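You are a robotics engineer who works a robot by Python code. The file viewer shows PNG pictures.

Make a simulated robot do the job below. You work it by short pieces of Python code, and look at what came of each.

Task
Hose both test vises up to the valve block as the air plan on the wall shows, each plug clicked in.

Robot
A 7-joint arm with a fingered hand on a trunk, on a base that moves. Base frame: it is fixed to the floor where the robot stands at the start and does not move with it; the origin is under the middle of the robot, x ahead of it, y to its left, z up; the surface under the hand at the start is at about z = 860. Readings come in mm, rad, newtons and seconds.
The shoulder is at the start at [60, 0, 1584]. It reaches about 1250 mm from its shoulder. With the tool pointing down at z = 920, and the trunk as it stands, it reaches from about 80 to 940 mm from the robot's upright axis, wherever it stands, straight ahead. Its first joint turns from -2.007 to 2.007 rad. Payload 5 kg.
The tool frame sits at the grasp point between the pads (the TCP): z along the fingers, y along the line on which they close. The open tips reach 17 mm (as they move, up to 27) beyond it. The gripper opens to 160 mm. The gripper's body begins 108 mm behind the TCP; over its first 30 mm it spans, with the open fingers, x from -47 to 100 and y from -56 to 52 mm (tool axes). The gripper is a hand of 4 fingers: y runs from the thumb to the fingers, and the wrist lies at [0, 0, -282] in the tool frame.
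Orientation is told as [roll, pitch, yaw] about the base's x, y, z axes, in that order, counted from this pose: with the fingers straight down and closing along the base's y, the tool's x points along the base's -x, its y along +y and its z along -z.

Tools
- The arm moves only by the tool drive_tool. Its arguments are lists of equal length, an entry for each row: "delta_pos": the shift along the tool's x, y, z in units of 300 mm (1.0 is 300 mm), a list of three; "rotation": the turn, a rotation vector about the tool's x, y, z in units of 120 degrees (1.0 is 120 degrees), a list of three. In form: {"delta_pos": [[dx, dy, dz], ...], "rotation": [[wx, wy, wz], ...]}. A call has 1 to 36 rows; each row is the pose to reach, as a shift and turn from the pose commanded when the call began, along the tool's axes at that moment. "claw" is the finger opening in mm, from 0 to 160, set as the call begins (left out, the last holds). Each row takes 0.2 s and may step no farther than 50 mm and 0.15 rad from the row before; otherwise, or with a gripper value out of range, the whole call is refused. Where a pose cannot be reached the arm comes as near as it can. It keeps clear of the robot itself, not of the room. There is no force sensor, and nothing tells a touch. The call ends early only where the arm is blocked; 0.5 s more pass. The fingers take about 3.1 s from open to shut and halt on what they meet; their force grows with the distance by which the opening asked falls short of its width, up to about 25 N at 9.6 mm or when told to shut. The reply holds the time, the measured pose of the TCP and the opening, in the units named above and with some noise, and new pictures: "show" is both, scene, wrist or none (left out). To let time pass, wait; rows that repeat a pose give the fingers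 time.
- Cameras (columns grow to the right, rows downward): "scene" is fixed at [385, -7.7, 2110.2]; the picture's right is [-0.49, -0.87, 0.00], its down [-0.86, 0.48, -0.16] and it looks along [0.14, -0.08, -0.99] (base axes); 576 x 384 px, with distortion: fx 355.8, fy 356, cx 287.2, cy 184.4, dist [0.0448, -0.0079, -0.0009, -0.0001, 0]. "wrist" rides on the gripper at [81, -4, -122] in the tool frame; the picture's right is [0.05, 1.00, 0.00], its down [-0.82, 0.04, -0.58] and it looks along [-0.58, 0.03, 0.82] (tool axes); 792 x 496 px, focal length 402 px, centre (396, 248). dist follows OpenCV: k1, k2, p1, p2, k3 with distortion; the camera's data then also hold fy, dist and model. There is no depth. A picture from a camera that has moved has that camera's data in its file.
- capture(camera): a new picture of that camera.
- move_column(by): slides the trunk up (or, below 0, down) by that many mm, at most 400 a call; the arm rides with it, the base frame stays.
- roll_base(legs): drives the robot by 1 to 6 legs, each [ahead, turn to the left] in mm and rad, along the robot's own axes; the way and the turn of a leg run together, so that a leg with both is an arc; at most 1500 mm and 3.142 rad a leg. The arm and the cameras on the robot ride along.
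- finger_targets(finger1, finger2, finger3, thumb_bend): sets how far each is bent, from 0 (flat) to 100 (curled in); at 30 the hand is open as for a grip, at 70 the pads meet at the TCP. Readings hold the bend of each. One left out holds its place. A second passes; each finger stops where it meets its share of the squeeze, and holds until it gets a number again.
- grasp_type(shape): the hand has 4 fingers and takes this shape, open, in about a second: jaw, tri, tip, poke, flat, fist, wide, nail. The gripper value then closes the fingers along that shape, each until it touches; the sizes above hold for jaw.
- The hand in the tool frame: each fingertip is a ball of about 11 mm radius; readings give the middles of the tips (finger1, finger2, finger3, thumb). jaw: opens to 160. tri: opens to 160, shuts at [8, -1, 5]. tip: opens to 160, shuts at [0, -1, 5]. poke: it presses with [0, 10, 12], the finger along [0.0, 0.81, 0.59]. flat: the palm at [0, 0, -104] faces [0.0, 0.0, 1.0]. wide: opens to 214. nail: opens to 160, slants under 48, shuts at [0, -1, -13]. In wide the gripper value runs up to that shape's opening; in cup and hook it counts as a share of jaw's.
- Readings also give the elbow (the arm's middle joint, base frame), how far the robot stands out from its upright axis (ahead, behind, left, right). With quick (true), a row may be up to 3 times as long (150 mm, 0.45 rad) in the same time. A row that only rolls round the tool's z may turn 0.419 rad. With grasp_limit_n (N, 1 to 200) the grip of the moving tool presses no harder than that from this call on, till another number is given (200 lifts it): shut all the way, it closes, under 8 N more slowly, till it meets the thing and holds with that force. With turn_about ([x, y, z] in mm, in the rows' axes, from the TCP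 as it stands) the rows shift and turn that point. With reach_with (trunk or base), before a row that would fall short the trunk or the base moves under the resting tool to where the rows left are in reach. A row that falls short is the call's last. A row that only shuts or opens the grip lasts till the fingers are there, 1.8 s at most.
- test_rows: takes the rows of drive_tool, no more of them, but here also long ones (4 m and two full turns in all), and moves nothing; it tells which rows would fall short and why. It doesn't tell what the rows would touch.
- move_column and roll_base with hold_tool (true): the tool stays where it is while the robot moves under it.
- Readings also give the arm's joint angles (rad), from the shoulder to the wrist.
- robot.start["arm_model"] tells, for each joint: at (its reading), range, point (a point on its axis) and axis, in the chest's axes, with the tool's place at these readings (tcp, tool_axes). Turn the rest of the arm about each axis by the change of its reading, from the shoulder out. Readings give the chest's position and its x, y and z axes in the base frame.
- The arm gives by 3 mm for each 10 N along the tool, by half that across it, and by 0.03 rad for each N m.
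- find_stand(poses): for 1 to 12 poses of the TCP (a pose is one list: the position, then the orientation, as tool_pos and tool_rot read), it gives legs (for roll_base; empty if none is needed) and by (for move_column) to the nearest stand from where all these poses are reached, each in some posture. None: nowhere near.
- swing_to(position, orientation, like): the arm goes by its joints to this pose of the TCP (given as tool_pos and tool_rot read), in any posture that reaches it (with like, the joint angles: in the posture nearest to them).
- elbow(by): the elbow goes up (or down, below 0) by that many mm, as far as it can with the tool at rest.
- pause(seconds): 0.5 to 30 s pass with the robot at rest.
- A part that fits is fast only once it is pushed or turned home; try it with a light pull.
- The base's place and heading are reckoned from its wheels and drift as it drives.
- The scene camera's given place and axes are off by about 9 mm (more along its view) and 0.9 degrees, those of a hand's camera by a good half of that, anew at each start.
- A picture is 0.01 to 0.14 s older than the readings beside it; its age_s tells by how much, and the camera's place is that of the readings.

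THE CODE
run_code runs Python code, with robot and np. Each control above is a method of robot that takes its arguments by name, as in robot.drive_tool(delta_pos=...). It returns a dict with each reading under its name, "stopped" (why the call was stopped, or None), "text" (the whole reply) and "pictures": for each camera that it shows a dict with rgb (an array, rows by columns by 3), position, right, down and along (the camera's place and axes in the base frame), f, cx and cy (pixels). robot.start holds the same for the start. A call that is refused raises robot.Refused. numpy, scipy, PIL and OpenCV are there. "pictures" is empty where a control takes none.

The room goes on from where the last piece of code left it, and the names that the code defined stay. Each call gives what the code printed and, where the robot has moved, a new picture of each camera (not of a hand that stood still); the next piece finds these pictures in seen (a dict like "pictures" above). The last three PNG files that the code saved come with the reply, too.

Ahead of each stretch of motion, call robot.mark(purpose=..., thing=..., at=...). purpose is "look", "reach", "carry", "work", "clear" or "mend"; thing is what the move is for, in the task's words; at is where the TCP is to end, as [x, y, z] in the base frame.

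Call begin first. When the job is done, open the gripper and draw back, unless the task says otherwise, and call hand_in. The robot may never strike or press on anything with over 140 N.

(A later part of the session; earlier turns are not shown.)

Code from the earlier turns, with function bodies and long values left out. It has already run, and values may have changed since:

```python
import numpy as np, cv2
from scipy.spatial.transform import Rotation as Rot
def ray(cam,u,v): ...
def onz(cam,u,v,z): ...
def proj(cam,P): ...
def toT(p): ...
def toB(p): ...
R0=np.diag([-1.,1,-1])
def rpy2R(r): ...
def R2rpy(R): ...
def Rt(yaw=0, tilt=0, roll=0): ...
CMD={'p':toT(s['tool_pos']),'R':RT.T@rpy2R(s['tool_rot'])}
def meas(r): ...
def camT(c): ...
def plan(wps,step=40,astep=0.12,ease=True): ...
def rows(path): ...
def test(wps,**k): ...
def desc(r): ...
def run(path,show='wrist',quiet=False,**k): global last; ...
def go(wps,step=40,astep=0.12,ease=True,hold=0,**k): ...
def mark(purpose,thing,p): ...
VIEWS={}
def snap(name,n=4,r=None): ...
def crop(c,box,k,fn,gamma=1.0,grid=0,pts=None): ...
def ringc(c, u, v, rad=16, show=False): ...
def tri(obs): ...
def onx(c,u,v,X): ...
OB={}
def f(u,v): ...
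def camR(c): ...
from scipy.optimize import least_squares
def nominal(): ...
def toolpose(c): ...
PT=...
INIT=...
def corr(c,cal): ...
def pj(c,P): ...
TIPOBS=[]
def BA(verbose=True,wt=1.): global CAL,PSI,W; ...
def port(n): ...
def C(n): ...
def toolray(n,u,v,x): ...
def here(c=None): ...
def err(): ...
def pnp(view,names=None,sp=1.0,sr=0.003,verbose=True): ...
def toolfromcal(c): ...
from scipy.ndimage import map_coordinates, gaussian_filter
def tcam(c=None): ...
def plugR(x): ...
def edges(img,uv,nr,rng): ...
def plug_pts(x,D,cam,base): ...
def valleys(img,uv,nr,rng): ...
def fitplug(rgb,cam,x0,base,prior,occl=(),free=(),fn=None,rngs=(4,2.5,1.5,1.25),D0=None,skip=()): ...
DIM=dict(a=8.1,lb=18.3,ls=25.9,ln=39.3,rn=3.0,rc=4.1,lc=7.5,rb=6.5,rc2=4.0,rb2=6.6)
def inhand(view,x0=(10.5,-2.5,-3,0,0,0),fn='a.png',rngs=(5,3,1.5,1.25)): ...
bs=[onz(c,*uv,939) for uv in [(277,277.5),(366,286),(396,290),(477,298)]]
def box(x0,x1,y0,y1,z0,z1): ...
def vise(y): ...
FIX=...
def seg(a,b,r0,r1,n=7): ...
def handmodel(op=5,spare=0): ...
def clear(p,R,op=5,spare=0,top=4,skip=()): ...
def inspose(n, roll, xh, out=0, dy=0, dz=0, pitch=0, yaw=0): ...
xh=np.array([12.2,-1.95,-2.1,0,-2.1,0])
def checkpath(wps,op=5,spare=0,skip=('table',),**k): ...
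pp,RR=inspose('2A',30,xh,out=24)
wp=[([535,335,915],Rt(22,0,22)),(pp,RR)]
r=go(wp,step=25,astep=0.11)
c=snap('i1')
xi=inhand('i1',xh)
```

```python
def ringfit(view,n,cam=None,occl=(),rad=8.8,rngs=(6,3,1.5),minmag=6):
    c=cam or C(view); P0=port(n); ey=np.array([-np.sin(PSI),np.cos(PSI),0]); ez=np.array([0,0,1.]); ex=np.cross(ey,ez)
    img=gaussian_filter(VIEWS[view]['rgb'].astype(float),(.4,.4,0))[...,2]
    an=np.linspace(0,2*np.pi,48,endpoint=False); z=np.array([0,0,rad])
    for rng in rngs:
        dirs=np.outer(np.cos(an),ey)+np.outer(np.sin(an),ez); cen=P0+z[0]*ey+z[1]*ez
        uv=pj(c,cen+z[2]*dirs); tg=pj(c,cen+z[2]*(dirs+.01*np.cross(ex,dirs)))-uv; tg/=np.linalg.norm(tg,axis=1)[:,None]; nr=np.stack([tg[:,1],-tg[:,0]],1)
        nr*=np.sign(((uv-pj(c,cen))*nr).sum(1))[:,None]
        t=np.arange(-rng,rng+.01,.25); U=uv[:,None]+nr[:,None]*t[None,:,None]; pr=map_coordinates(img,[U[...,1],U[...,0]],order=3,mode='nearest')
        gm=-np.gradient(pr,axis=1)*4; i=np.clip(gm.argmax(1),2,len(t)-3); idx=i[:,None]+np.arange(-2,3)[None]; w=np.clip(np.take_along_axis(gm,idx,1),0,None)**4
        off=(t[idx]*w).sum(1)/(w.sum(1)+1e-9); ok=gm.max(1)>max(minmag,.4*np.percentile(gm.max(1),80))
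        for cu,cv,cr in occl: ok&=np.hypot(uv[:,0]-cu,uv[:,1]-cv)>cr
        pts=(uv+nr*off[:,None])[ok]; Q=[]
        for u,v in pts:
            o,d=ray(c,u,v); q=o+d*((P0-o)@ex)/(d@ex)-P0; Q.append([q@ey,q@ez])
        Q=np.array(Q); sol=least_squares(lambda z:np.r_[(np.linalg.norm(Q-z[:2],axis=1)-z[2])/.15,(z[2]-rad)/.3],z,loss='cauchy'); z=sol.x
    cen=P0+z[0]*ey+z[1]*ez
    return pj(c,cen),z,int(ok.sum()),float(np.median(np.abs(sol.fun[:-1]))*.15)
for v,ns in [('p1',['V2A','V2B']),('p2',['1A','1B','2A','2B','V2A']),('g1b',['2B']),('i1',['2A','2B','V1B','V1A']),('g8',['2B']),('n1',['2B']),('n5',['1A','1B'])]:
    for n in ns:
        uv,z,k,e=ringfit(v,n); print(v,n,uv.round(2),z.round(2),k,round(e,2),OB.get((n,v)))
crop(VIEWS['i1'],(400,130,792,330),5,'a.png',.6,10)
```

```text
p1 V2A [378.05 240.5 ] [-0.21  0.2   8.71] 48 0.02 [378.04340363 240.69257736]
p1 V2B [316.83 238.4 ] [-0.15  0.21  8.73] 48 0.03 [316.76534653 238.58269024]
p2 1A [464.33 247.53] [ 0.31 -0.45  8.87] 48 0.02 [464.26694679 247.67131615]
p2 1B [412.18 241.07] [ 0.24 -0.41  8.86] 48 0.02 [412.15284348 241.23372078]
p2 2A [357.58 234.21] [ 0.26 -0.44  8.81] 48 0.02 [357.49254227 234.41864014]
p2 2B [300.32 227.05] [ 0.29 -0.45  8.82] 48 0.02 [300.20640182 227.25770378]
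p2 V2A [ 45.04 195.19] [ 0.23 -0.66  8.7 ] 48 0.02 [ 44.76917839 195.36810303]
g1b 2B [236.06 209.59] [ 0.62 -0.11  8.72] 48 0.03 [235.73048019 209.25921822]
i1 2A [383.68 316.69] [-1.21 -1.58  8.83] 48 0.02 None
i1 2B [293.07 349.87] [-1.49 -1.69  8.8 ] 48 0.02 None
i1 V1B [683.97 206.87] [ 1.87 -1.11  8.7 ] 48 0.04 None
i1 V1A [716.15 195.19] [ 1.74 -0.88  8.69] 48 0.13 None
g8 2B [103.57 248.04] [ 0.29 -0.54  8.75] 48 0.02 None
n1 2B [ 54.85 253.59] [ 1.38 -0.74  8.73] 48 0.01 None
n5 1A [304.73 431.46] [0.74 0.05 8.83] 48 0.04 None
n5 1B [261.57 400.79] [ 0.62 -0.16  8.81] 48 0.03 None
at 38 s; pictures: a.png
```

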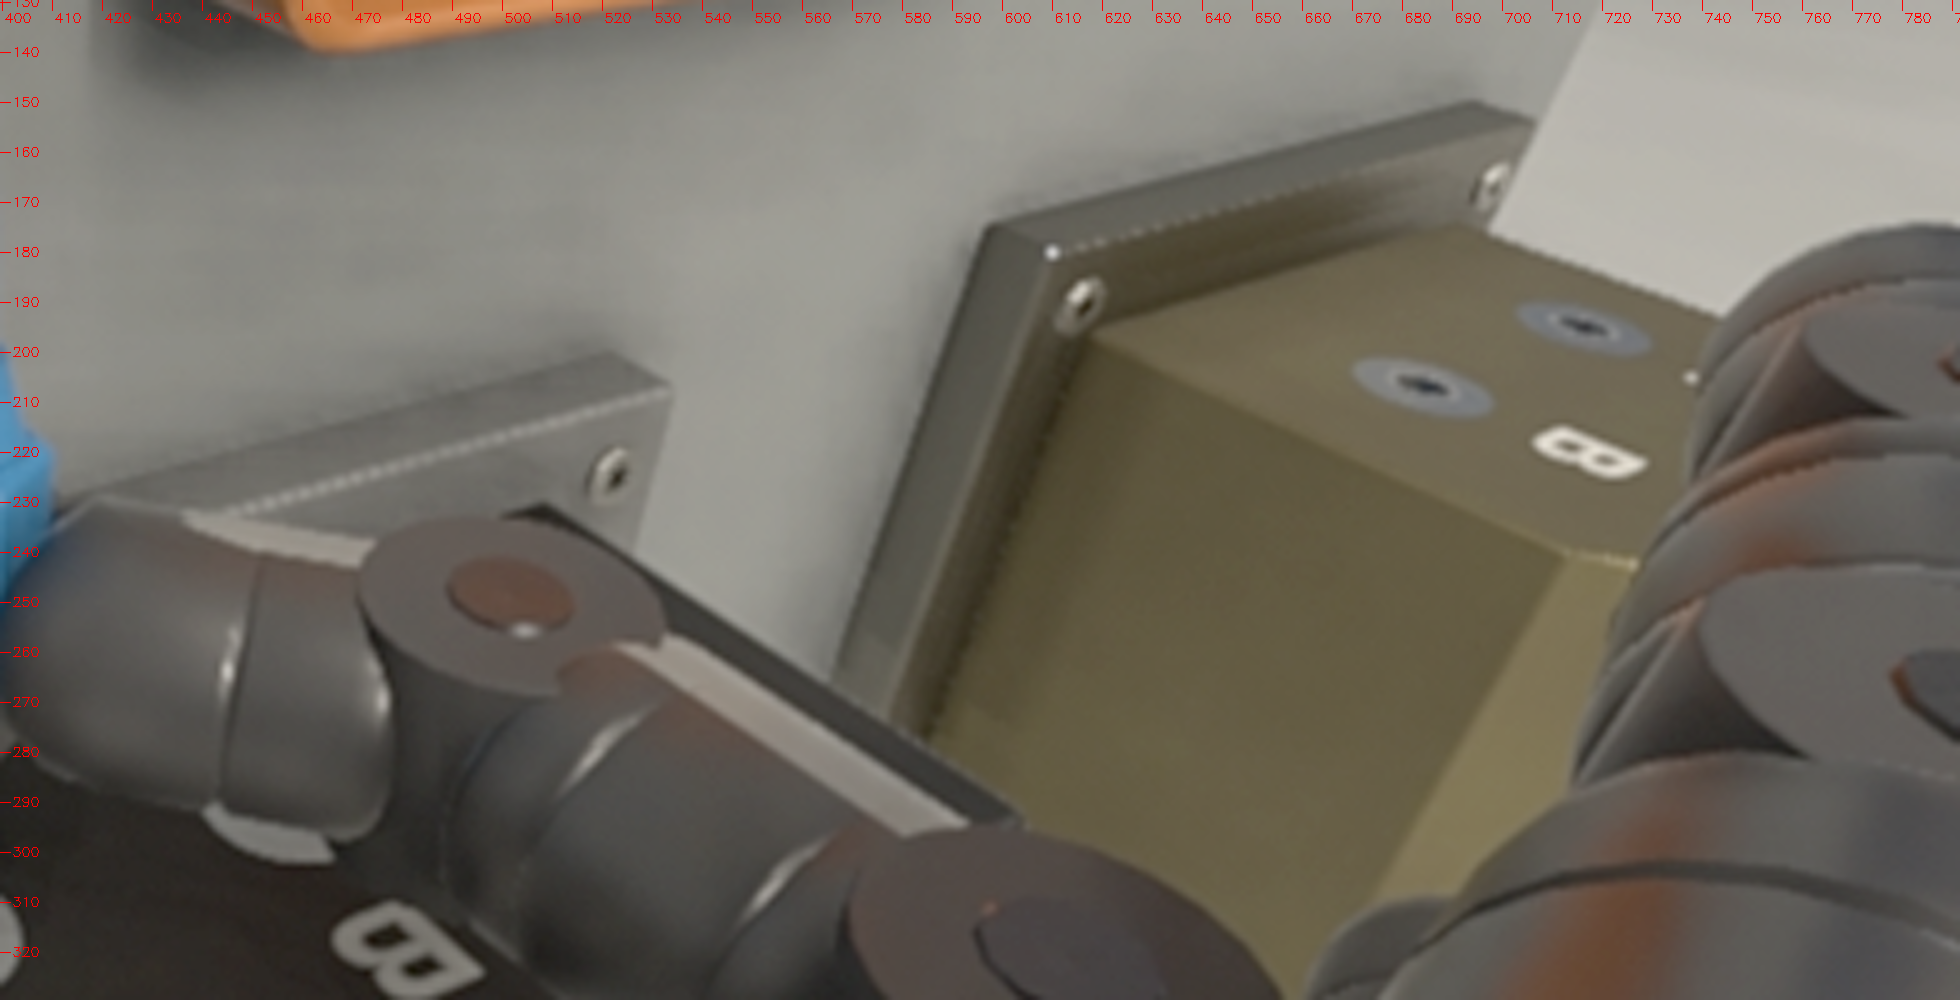

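```python
for v,ns in [('p1',['V2A','V2B']),('p2',['1A','1B','2A','2B','V2A']),('g1b',['2B']),('i1',['2A','2B','V1B','V1A']),('g8',['2B']),('n1',['2B']),('n5',['1A','1B']),('g7',['2B']),('n4',['2B']),('g5',['1A'])]:
    for n in ns: OB[(n,v)]=ringfit(v,n)[0]
del OB[('1B','g5')]
PT.update(v1sFR=('s1x','s1yR','zs'),v1sFL=('s1x','s1yL','zs')); INIT.update(s1x=609,s1yR=547,s1yL=658)
OB.update({('vbsFL','i1'):(522.3,224.5),('vpFL0','i1'):(522,199.5),('vbFLb','i1'):(508.5,230),('v1pFR0','i1'):(596.7,174.7),('v1pFL0','i1'):(694.3,149.3),('v1sFR','i1'):(616,190.5),('v1sFL','i1'):(698.3,166.7)})
def BA(verbose=False,wt=1.):
    global CAL,W,PSI,DV
    keys=list(INIT); vs=sorted({v for _,v in OB})
    def un(x): return x[:6],x[6],dict(zip(keys,x[7:7+len(keys)])),x[7+len(keys):].reshape(-1,6)
    TR=[]
    for v,i,rad,uv in TIPOBS: p,R=toolpose(VIEWS[v]); TR.append((v,p+R@VIEWS[v]['tips'][i],rad,uv))
    def res(x,det=False):
        cal,psi,w,dv=un(x); out=[cal[:3]/8,cal[3:]/0.009,[psi/0.02],(dv[:,:3]/0.7).ravel(),(dv[:,3:]/0.0013).ravel(),[(w[k]-INIT[k])/100 for k in keys]]
        out.append([(w['y2A']-w['y2B']-w['y1B']+w['y2A'])/.05,(w['y1A']-w['y1B']-w['y1B']+w['y2A'])/.05,(w['yV1A']-w['yV1B']-w['yV2A']+w['yV2B'])/.1,(w['s1yL']-w['s1yR']-w['s2yL']+w['s2yR'])/.1,(w['p1yL']-w['p1yR']-w['p2yL']+w['p2yR'])/.1,(w['x1']-w['s1x']-w['x2']+w['s2x'])/.1,(w['x1']-w['p1x']-w['x2']+w['p2x'])/.1,(w['yV1A']+w['yV1B']-w['s1yL']-w['s1yR'])/.2,(w['yV2A']+w['yV2B']-w['s2yL']-w['s2yR'])/.2,(w['vx']-w['vxp'])/.5])
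        cs={v:corr(corr(VIEWS[v],cal),dv[i]) for i,v in enumerate(vs)}; D={}
        for (n,v),uv in OB.items():
            a,b,z=[w[k] for k in PT[n]]; X=np.array([a-psi*(b-340),b+psi*(a-612),z])
            e=pj(cs[v],X)-uv; D[(n,v)]=e; out.append(e/(0.15 if n[0] in '12V' else 0.8))
        for v,X,rad,uv in TR:
            o,d=ray(corr(VIEWS[v],cal),*uv); out.append([wt*(np.linalg.norm(np.cross(X-o,d))-rad)/1.2])
        return D if det else np.concatenate(out)
    x0=np.r_[CAL,PSI,[W.get(k,INIT[k]) for k in keys],np.zeros(6*len(vs))]
    sol=least_squares(res,x0,x_scale='jac',loss='soft_l1',f_scale=2,max_nfev=25)
    CAL,PSI,W,dv=un(sol.x); DV=dict(zip(vs,dv)); sd=np.sqrt(np.diag(np.linalg.inv(sol.jac.T@sol.jac)))
    print('cal',CAL[:3].round(2),np.degrees(CAL[3:]).round(2),'sd',sd[:3].round(2),np.degrees(sd[3:6]).round(2),'psi',round(np.degrees(PSI),2),'cost',round(sol.cost,1))
    print({k:(round(float(W[k]),1),round(float(q),1)) for k,q in zip(keys,sd[7:]) if k in('z0','zp','zp2','vxp','x1','x2') or k[0]=='y'})
    if verbose: print({k:np.round(e,1).tolist() for k,e in res(sol.x,True).items() if abs(e).max()>(.25 if k[0][0] in '12V' else 1.2)})
BA(True)
def rel(view,n,xh,cam=None):
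    c=cam or corr(C(view),DV[view]); p,R=toolfromcal(c); Rp=R@R0@plugR(xh); tip=p+R@xh[:3]+Rp[:,0]*DIM['ln']
    Rz=Rot.from_euler('z',-PSI).as_matrix(); d=Rz@(tip-port(n)); a=Rz@Rp[:,0]
    print(view,'tool',p.round(2),'tool-cmd',(p-VIEWS[view]['cmd'][0]).round(2),'nose rel. port (in,left,up)',d.round(2),'axis yaw,up deg',np.degrees(a[1:]).round(1)); return d,a
xh=(xi+xh)/2
d,a=rel('i1','2A',xh)
```

```text
cal [  0.27  -1.48 -11.4 ] [-0.17  0.18  0.3 ] sd [0.57 0.55 0.78] [0.09 0.14 0.13] psi 0.74 cost 31.5
{'z0': (859.8, 0.8), 'vxp': (613.6, 0.6), 'y2B': (299.2, 0.6), 'y2A': (339.5, 0.6), 'y1B': (379.8, 0.7), 'y1A': (420.1, 0.8), 'zp': (904.1, 0.7), 'zp2': (904.2, 0.7), 'x2': (613.8, 0.8), 'yV2A': (139.9, 0.7), 'yV2B': (95.4, 0.9), 'x1': (614.1, 0.8), 'yV1A': (624.9, 2.0), 'yV1B': (580.4, 1.8)}
{('vpFR1', 'g1b'): [1.3, 1.8], ('vbFRt', 'g1b'): [-2.2, -0.9]}
i1 tool [577.35 343.04 901.71] tool-cmd [ 1.51  0.82 -1.39] nose rel. port (in,left,up) [-8.52  0.99 -1.25] axis yaw,up deg [-0.2  0.3]
at 38 s; pictures: none, as the robot has not moved
```

```python
AX=lambda: np.array([np.cos(PSI),np.sin(PSI),0]); LY=lambda: np.array([-np.sin(PSI),np.cos(PSI),0])
def shift(i=0,l=0,u=0): return CMD['p']+AX()*i+LY()*l+[0,0,u]
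def pnp2(view,ns,occl=(),extra=None,sp=0.8,sr=0.0015):
    c0=C(view); obs=[]
    for n in ns:
        try:
            uv,z,k,e=ringfit(view,n,occl=occl)
        except Exception as ex_: print(n,'failed'); continue
        if k>=16 and e<.1: obs.append((n,uv,.15 if k>40 else .35))
        print('  ring',n,uv.round(1),z.round(2),k,round(e,2))
    for n,uv in (extra or {}).items(): obs.append((n,np.array(uv),.8))
    def res(x):
        c=corr(c0,x); return np.concatenate([x[:3]/sp,x[3:]/sr]+[(pj(c,port(n))-uv)/s_ for n,uv,s_ in obs])
    sol=least_squares(res,np.zeros(6),x_scale=[1,1,1,.003,.003,.003],loss='soft_l1',f_scale=2); c=corr(c0,sol.x)
    print('  pnp',sol.x[:3].round(2),np.degrees(sol.x[3:]).round(2),{n:(pj(c,port(n))-uv).round(2).tolist() for n,uv,_ in obs}); return c
def occ(view,xh):
    tc=tcam(); tp=pj(tc,VIEWS[view]['tips']); Rp=R0@plugR(xh)
    return [(*tp[1],33),(*tp[3],39)]+[(*pj(tc,xh[:3]+Rp[:,0]*s_),r_) for s_,r_ in((36.7,10),(33,10),(29,10),(24,20))]
mark('work','blue hose plug into port 2A',shift(22,-1,1.25))
r=go([(shift(6.5,-1.0,1.25),CMD['R'])],step=4); c=snap('i2'); xi=inhand('i2',xh,fn=None)
cam=pnp2('i2',['2A','2B','V1B','V1A'],occ('i2',xh)); d,a=rel('i2','2A',xh,cam); crop(c,(330,240,450,345),9,'b.png',.6,10)
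```

```text
t 38.7 pos [580.9 341.8 904.3] err [-1.4  0.5 -0.1] rot err [ 0.12 -0.1  -0.14] open 130.6 stopped None q [0.565, 1.562, 0.522, 1.653, -0.168, 0.037, -1.536]
i2 rear [12.21 -1.83 -1.63] roll,pitch,yaw [-0.3 -2.1  0. ] sd [0.53 0.06 0.79 1.11 0.49 0.17] tip [-27.46  -1.82  -3.12]
  ring 2A [384.7 304.4] [-2.67 -0.39  8.77] 39 0.02
  ring 2B [293.9 336.2] [-2.75 -0.42  8.75] 48 0.02
  ring V1B [685.1 199.1] [-2.28 -0.6   8.68] 48 0.07
  ring V1A [717.3 188. ] [-2.51 -0.44  8.54] 48 0.05
  pnp [ 2.44 -0.39  1.16] [0.   0.03 0.01] {'2A': [-0.07, -0.06], '2B': [0.03, -0.01], 'V1B': [0.03, 0.09], 'V1A': [-0.03, -0.07]}
i2 tool [582.08 341.58 903.9 ] tool-cmd [-0.27  0.27 -0.46] nose rel. port (in,left,up) [-3.82 -0.54  0.95] axis yaw,up deg [-0.2  0.3]
at 39 s; pictures: scene, wrist, b.png
```

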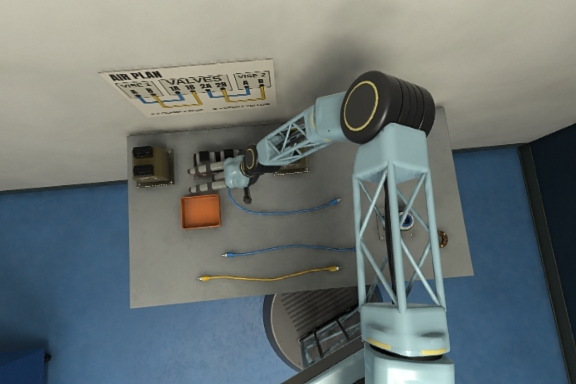

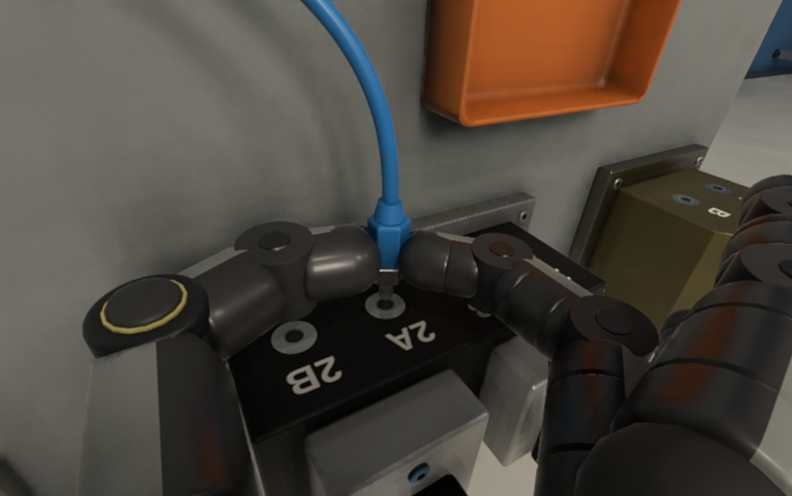

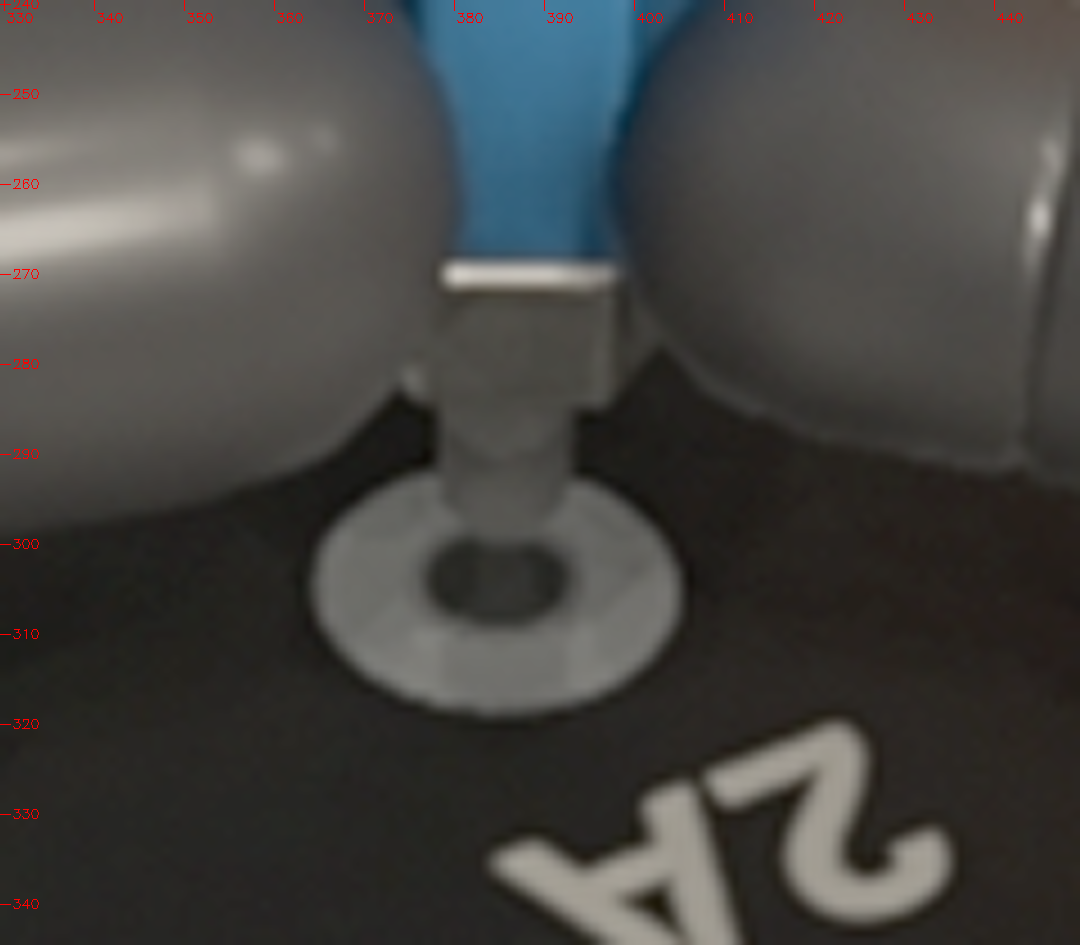

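```python
r=go([(shift(3,0.4,-0.7),CMD['R']),(shift(12,0.4,-0.7),CMD['R'])],step=3); c=snap('i3'); xi=inhand('i3',xh,fn=None)
cam=pnp2('i3',['2B','V1B','V1A'],occ('i3',xh)); d,a=rel('i3','2A',xh,cam); crop(c,(310,190,470,330),7,'b.png',.6,10); print(r['fingertips'])
```

```text
t 40.4 pos [592.9 341.2 903.9] err [-1.5 -0.6  0.2] rot err [ 0.12  0.13 -0.25] open 130.7 stopped None q [0.564, 1.566, 0.525, 1.627, -0.168, 0.065, -1.532]
i3 rear [11.17 -2.06  0.12] roll,pitch,yaw [ 0.5 -3.5 -0.6] sd [0.56 0.07 0.83 1.22 0.54 0.26] tip [-28.45  -2.51  -2.3 ]
  ring 2B [289.6 317.3] [-2.37 -1.25  8.74] 22 0.02
  ring V1B [691.3 185.9] [-2.45 -0.56  8.64] 48 0.06
  ring V1A [723.5 175.2] [-2.85 -0.49  8.58] 48 0.12
  pnp [2.4  0.11 0.73] [ 0.03  0.01 -0.08] {'2B': [0.15, 0.09], 'V1B': [-0.02, -0.03]}
i3 tool [592.08 342.34 904.12] tool-cmd [-2.27  0.47  0.47] nose rel. port (in,left,up) [6.19 0.06 1.11] axis yaw,up deg [-0.3  0.2]
[[29.9, 125.8, -15.6], [0.2, 10.6, -11.6], [-29.7, 124.3, -14.7], [0.3, -16.3, -13.2]]
at 40 s; pictures: scene, wrist, b.png
```

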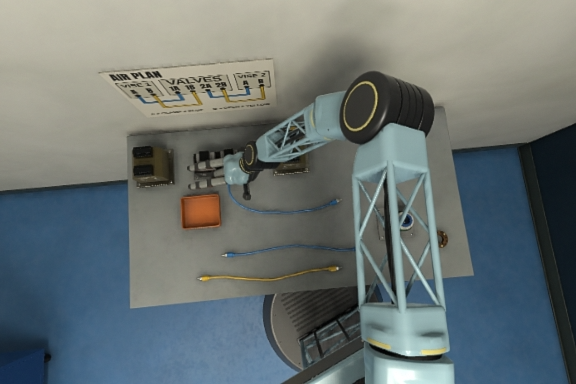

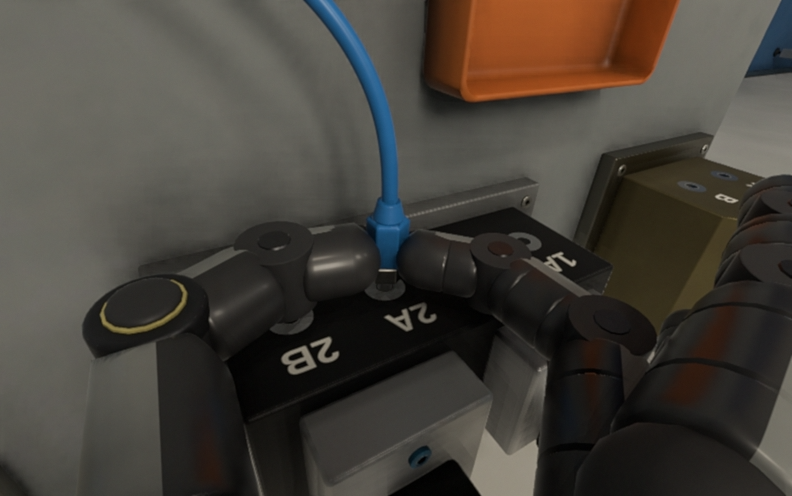

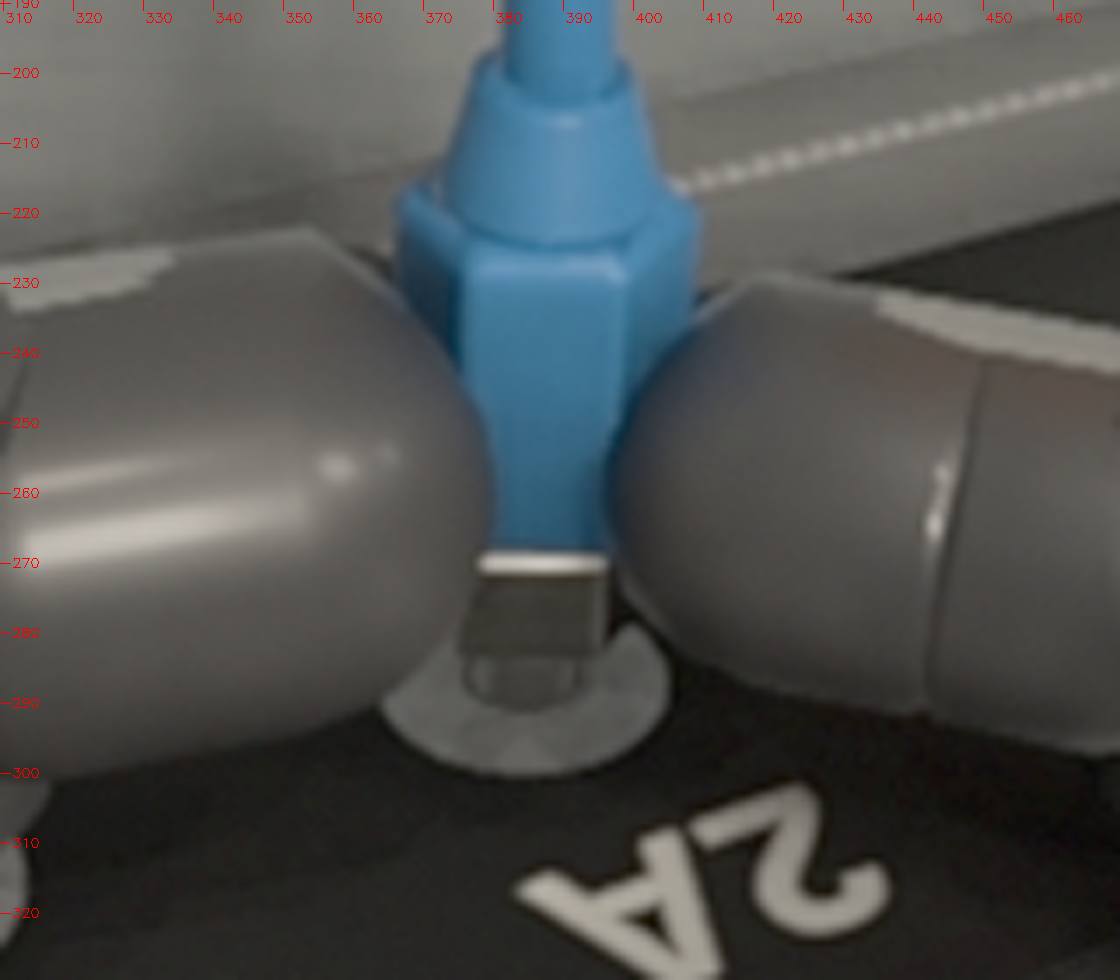

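```python
r=go([(shift(9.5,0,-0.8),CMD['R'])],step=3); c=snap('i4'); xi=inhand('i4',xh,fn=None)
cam=pnp2('i4',['1A','V1B','V1A'],occ('i4',xh)); d,a=rel('i4','2A',xh,cam); crop(c,(310,190,470,330),7,'b.png',.6,10); print(r['fingertips'])
```

```text
t 41.8 pos [597.9 342.8 904.3] err [-6.   0.8  1.4] rot err [ 0.17  0.25 -0.25] open 130.7 stopped None q [0.562, 1.569, 0.527, 1.609, -0.169, 0.079, -1.529]
i4 rear [12.32 -2.1  -2.37] roll,pitch,yaw [  0.2 -11.   -2.6] sd [0.53 0.06 0.75 1.14 0.8  0.29] tip [-26.62  -3.89  -9.94]
  ring 1A [526.3 230.8] [-0.91 -0.48  8.82] 48 0.02
  ring V1B [696.5 177.1] [-0.29 -0.33  8.7 ] 48 0.06
  ring V1A [729.1 166.8] [-0.15 -0.2   8.65] 48 0.1
  pnp [ 1.36 -0.02  0.63] [-0.01 -0.05 -0.02] {'1A': [0.06, 0.0], 'V1B': [-0.05, -0.01]}
i4 tool [598.23 342.64 903.36] tool-cmd [-5.62  0.65  0.51] nose rel. port (in,left,up) [12.34  0.22  0.36] axis yaw,up deg [-0.4  0.2]
[[29.9, 125.8, -15.6], [0.2, 10.6, -11.6], [-29.7, 124.3, -14.7], [0.3, -16.3, -13.2]]
at 42 s; pictures: scene, wrist, b.png
```

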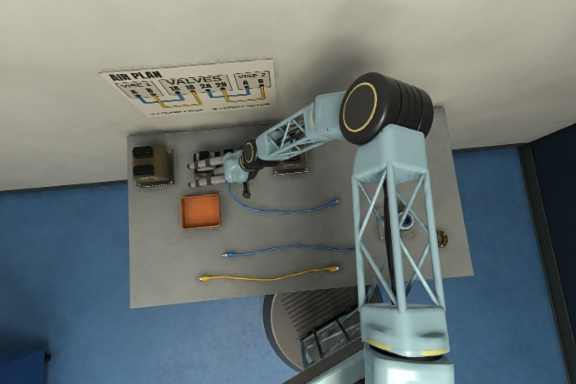

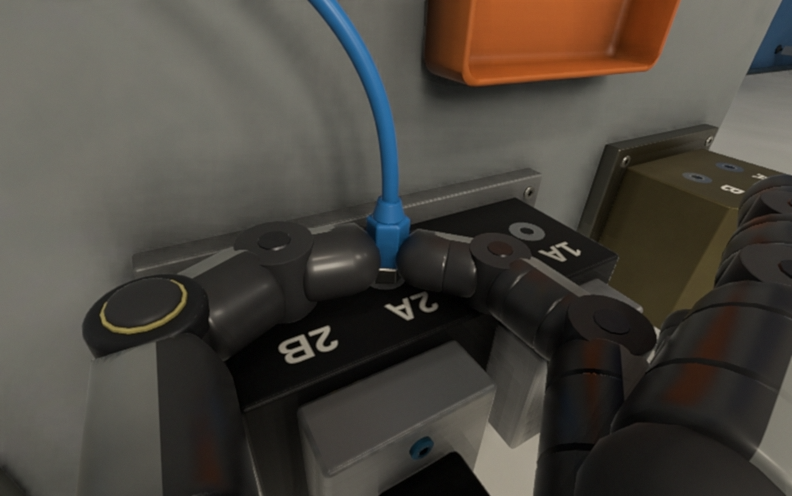

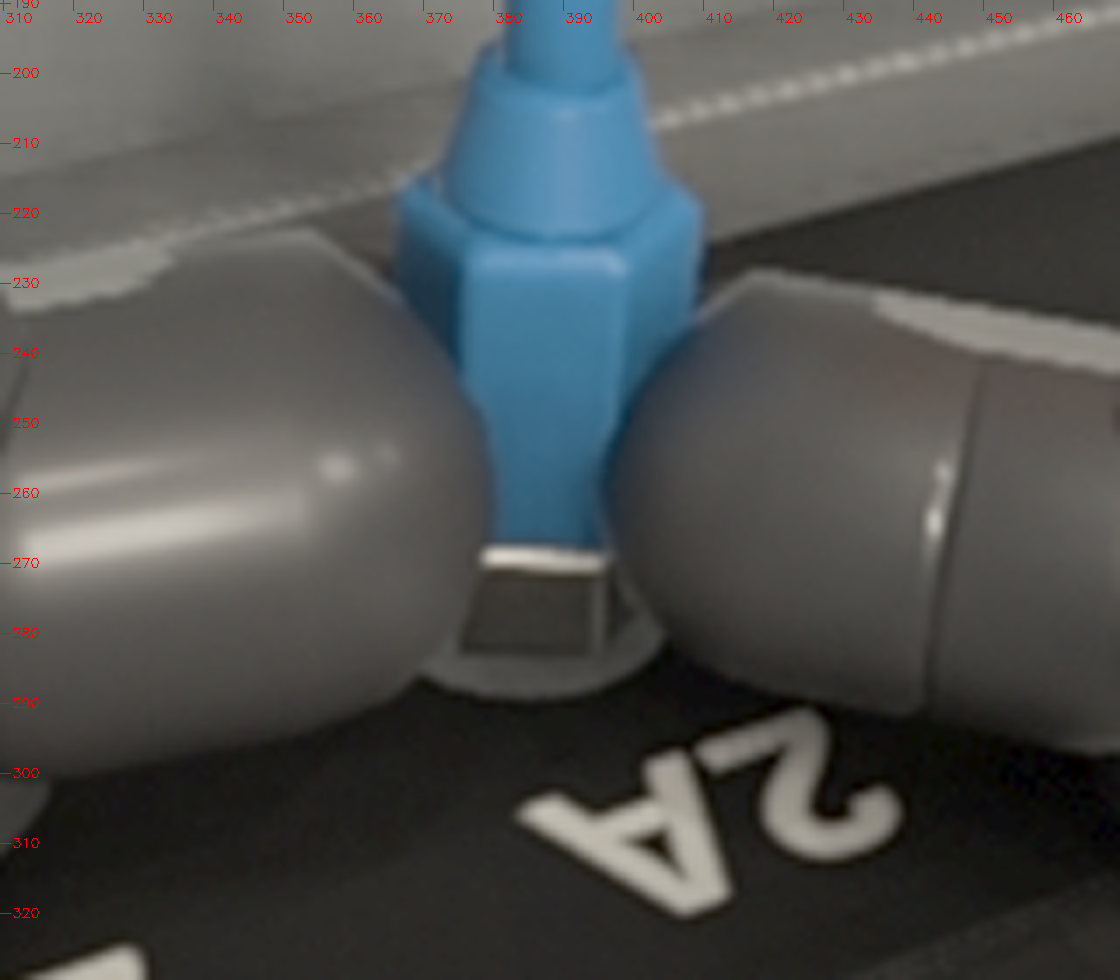

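```python
mark('work','blue hose plug in port 2A, light pull',shift(-9.5))
r=go([(shift(-9.5,0,0),CMD['R'])],step=4); c=snap('i5')
cam=pnp2('i5',['1A','V1B','V1A'],occ('i5',xh)); d,a=rel('i5','2A',xh,cam); crop(c,(310,190,470,330),7,'b.png',.6,10); print(r['fingertips'])
```

```text
t 42.9 pos [597.8 342.7 904.1] err [3.5 0.8 1.2] rot err [-0.04 -0.22 -0.48] open 130.7 stopped None q [0.562, 1.567, 0.525, 1.62, -0.171, 0.061, -1.527]
  ring 1A [526.6 230.6] [-3.51  1.29  8.64] 48 0.03
  ring V1B [697.  176.3] [-6.33  1.26  8.5 ] 48 0.07
  ring V1A [741.4 165.6] [1.89 4.9  8.67] 15 0.69
  pnp [ 1.15 -1.25 -0.54] [0.04 0.06 0.  ] {'1A': [0.01, -0.02], 'V1B': [0.01, 0.01]}
i5 tool [598.13 342.58 903.23] tool-cmd [3.79 0.72 0.37] nose rel. port (in,left,up) [12.23  0.09  0.39] axis yaw,up deg [-0.6  0.5]
[[29.9, 125.8, -15.6], [0.2, 10.6, -11.6], [-29.7, 124.3, -14.7], [0.3, -16.3, -13.2]]
at 43 s; pictures: scene, wrist, b.png
```

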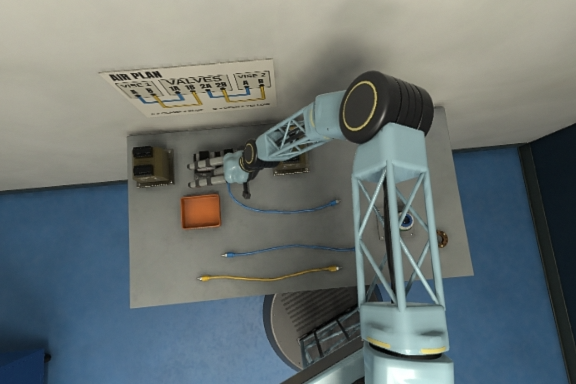

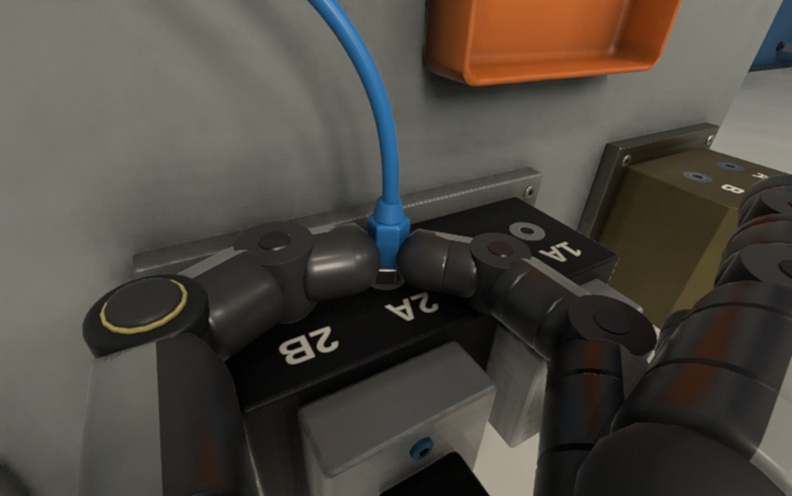

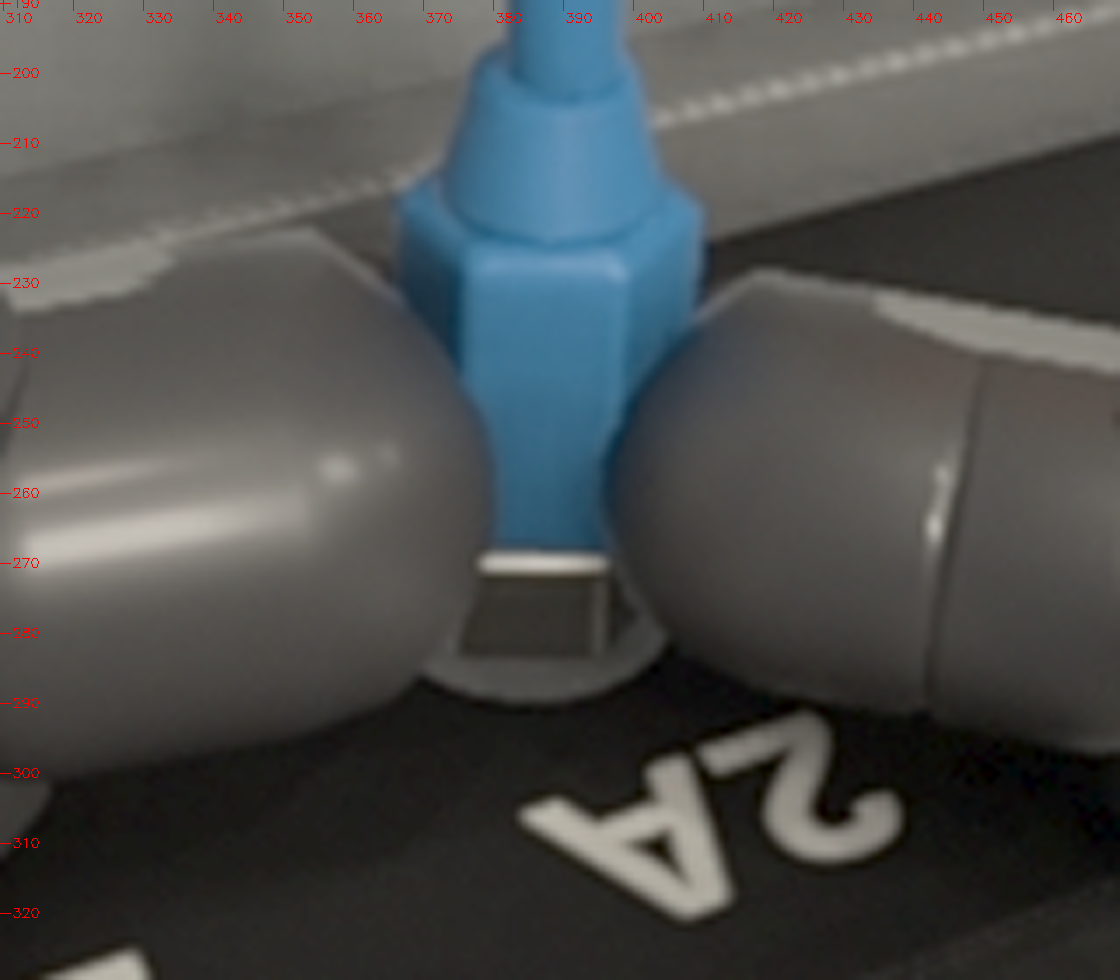

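```python
mark('work','blue hose plug in port 2A, press home',shift(12.5))
r=go([(shift(12.5,0.4,0.3),CMD['R'])],step=4); c=snap('i6')
cam=pnp2('i6',['1A','V1B'],occ('i6',xh)); d,a=rel('i6','2A',xh,cam); crop(c,(310,190,470,330),7,'b.png',.6,10); print(r['fingertips'])
```

```text
t 44.4 pos [600.  342.3 902.1] err [-6.9 -0.1 -1.1] rot err [ 0.06  0.19 -0.42] open 131.2 stopped None q [0.56, 1.571, 0.527, 1.604, -0.173, 0.082, -1.525]
  ring 1A [526.9 230. ] [-0.14 -0.59  8.83] 48 0.04
  ring V1B [697.4 176.4] [ 1.34 -1.12  8.71] 48 0.06
  pnp [ 0.6  -0.01  0.25] [-0.05  0.    0.09] {'1A': [0.01, -0.05], 'V1B': [-0.0, 0.07]}
i6 tool [598.87 342.69 903.24] tool-cmd [-7.97  0.27  0.09] nose rel. port (in,left,up) [12.98  0.27  0.19] axis yaw,up deg [-0.4  0.1]
[[30.9, 125.6, -16.4], [0.2, 10.6, -11.6], [-30.8, 127.1, -15.7], [0.3, -16.3, -13.2]]
at 44 s; pictures: scene, wrist, b.png
```

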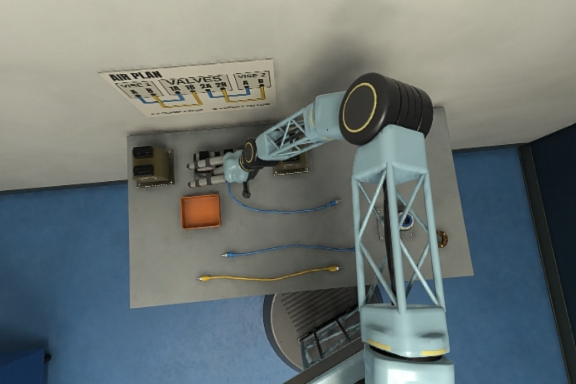

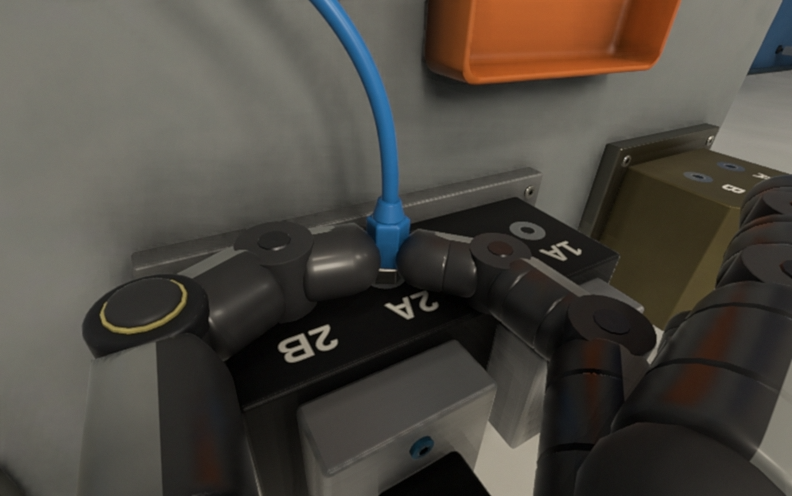

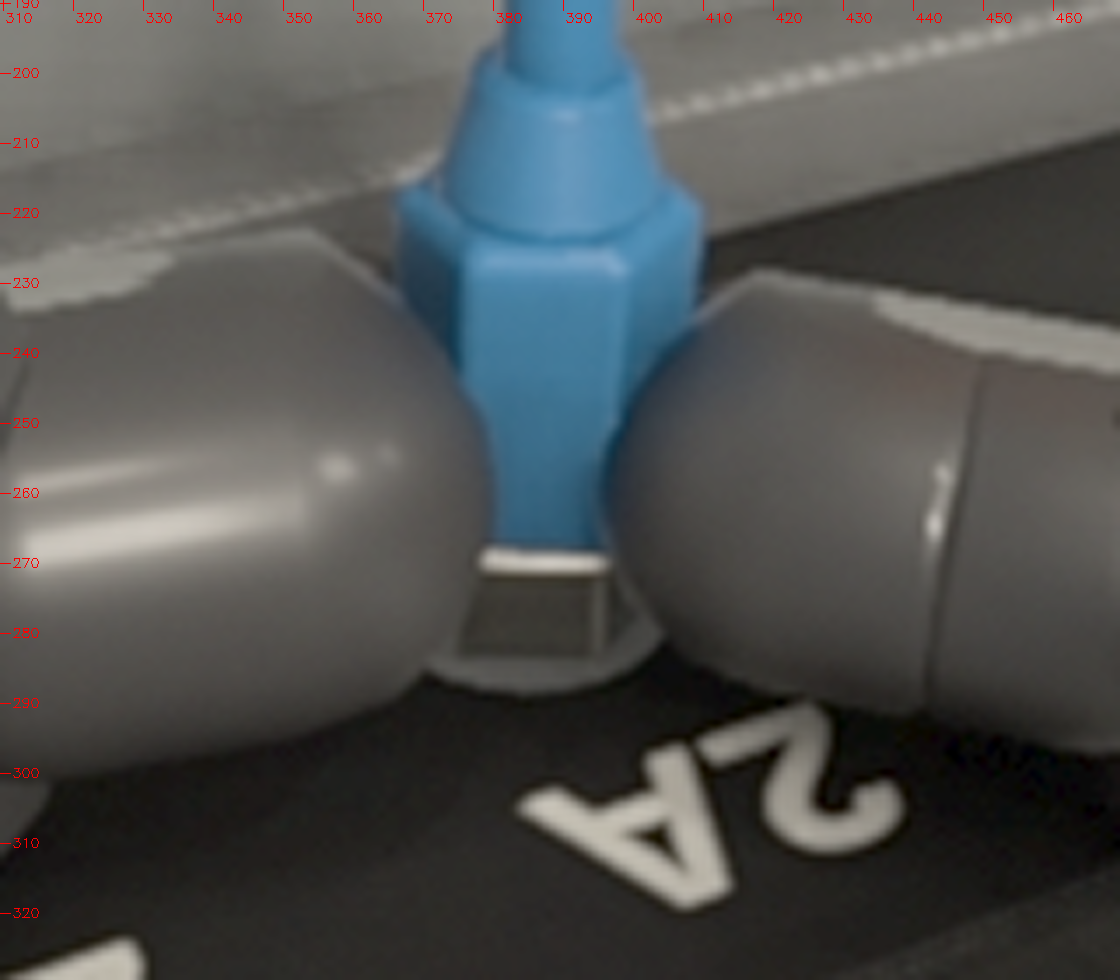

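```python
mark('work','blue hose plug in port 2A, light pull',shift(-14))
r=go([(shift(-14,0,0),CMD['R'])],step=5); c=snap('i7')
cam=pnp2('i7',['1A','V1B'],occ('i7',xh)); d,a=rel('i7','2A',xh,cam); crop(c,(310,190,470,330),7,'b.png',.6,10); print(r['fingertips'])
sc=robot.capture(camera='scene')['pictures']['scene']; crop(sc,(170,130,420,300),6,'c.png',.8,10)
```

```text
t 45.3 pos [599.3 342.3 903.8] err [6.5 0.  0.6] rot err [ 0.13 -0.15 -0.37] open 131.7 stopped None q [0.564, 1.567, 0.527, 1.618, -0.176, 0.066, -1.524]
  ring 1A [526.2 230.6] [-0.69 -1.59  8.84] 48 0.04
  ring V1B [695.9 176.8] [ 0.65 -1.82  8.73] 48 0.11
  pnp [ 1.36  0.52 -0.32] [-0.02  0.05  0.01] {'1A': [0.02, 0.01]}
i7 tool [597.65 341.68 904.12] tool-cmd [ 4.8  -0.57  0.96] nose rel. port (in,left,up) [11.74 -0.73  1.2 ] axis yaw,up deg [-0.4  0.4]
[[31.1, 126.0, -16.5], [0.2, 10.6, -11.6], [-29.9, 126.9, -17.2], [0.3, -16.3, -13.2]]
at 45 s; pictures: scene, wrist, b.png, c.png
```

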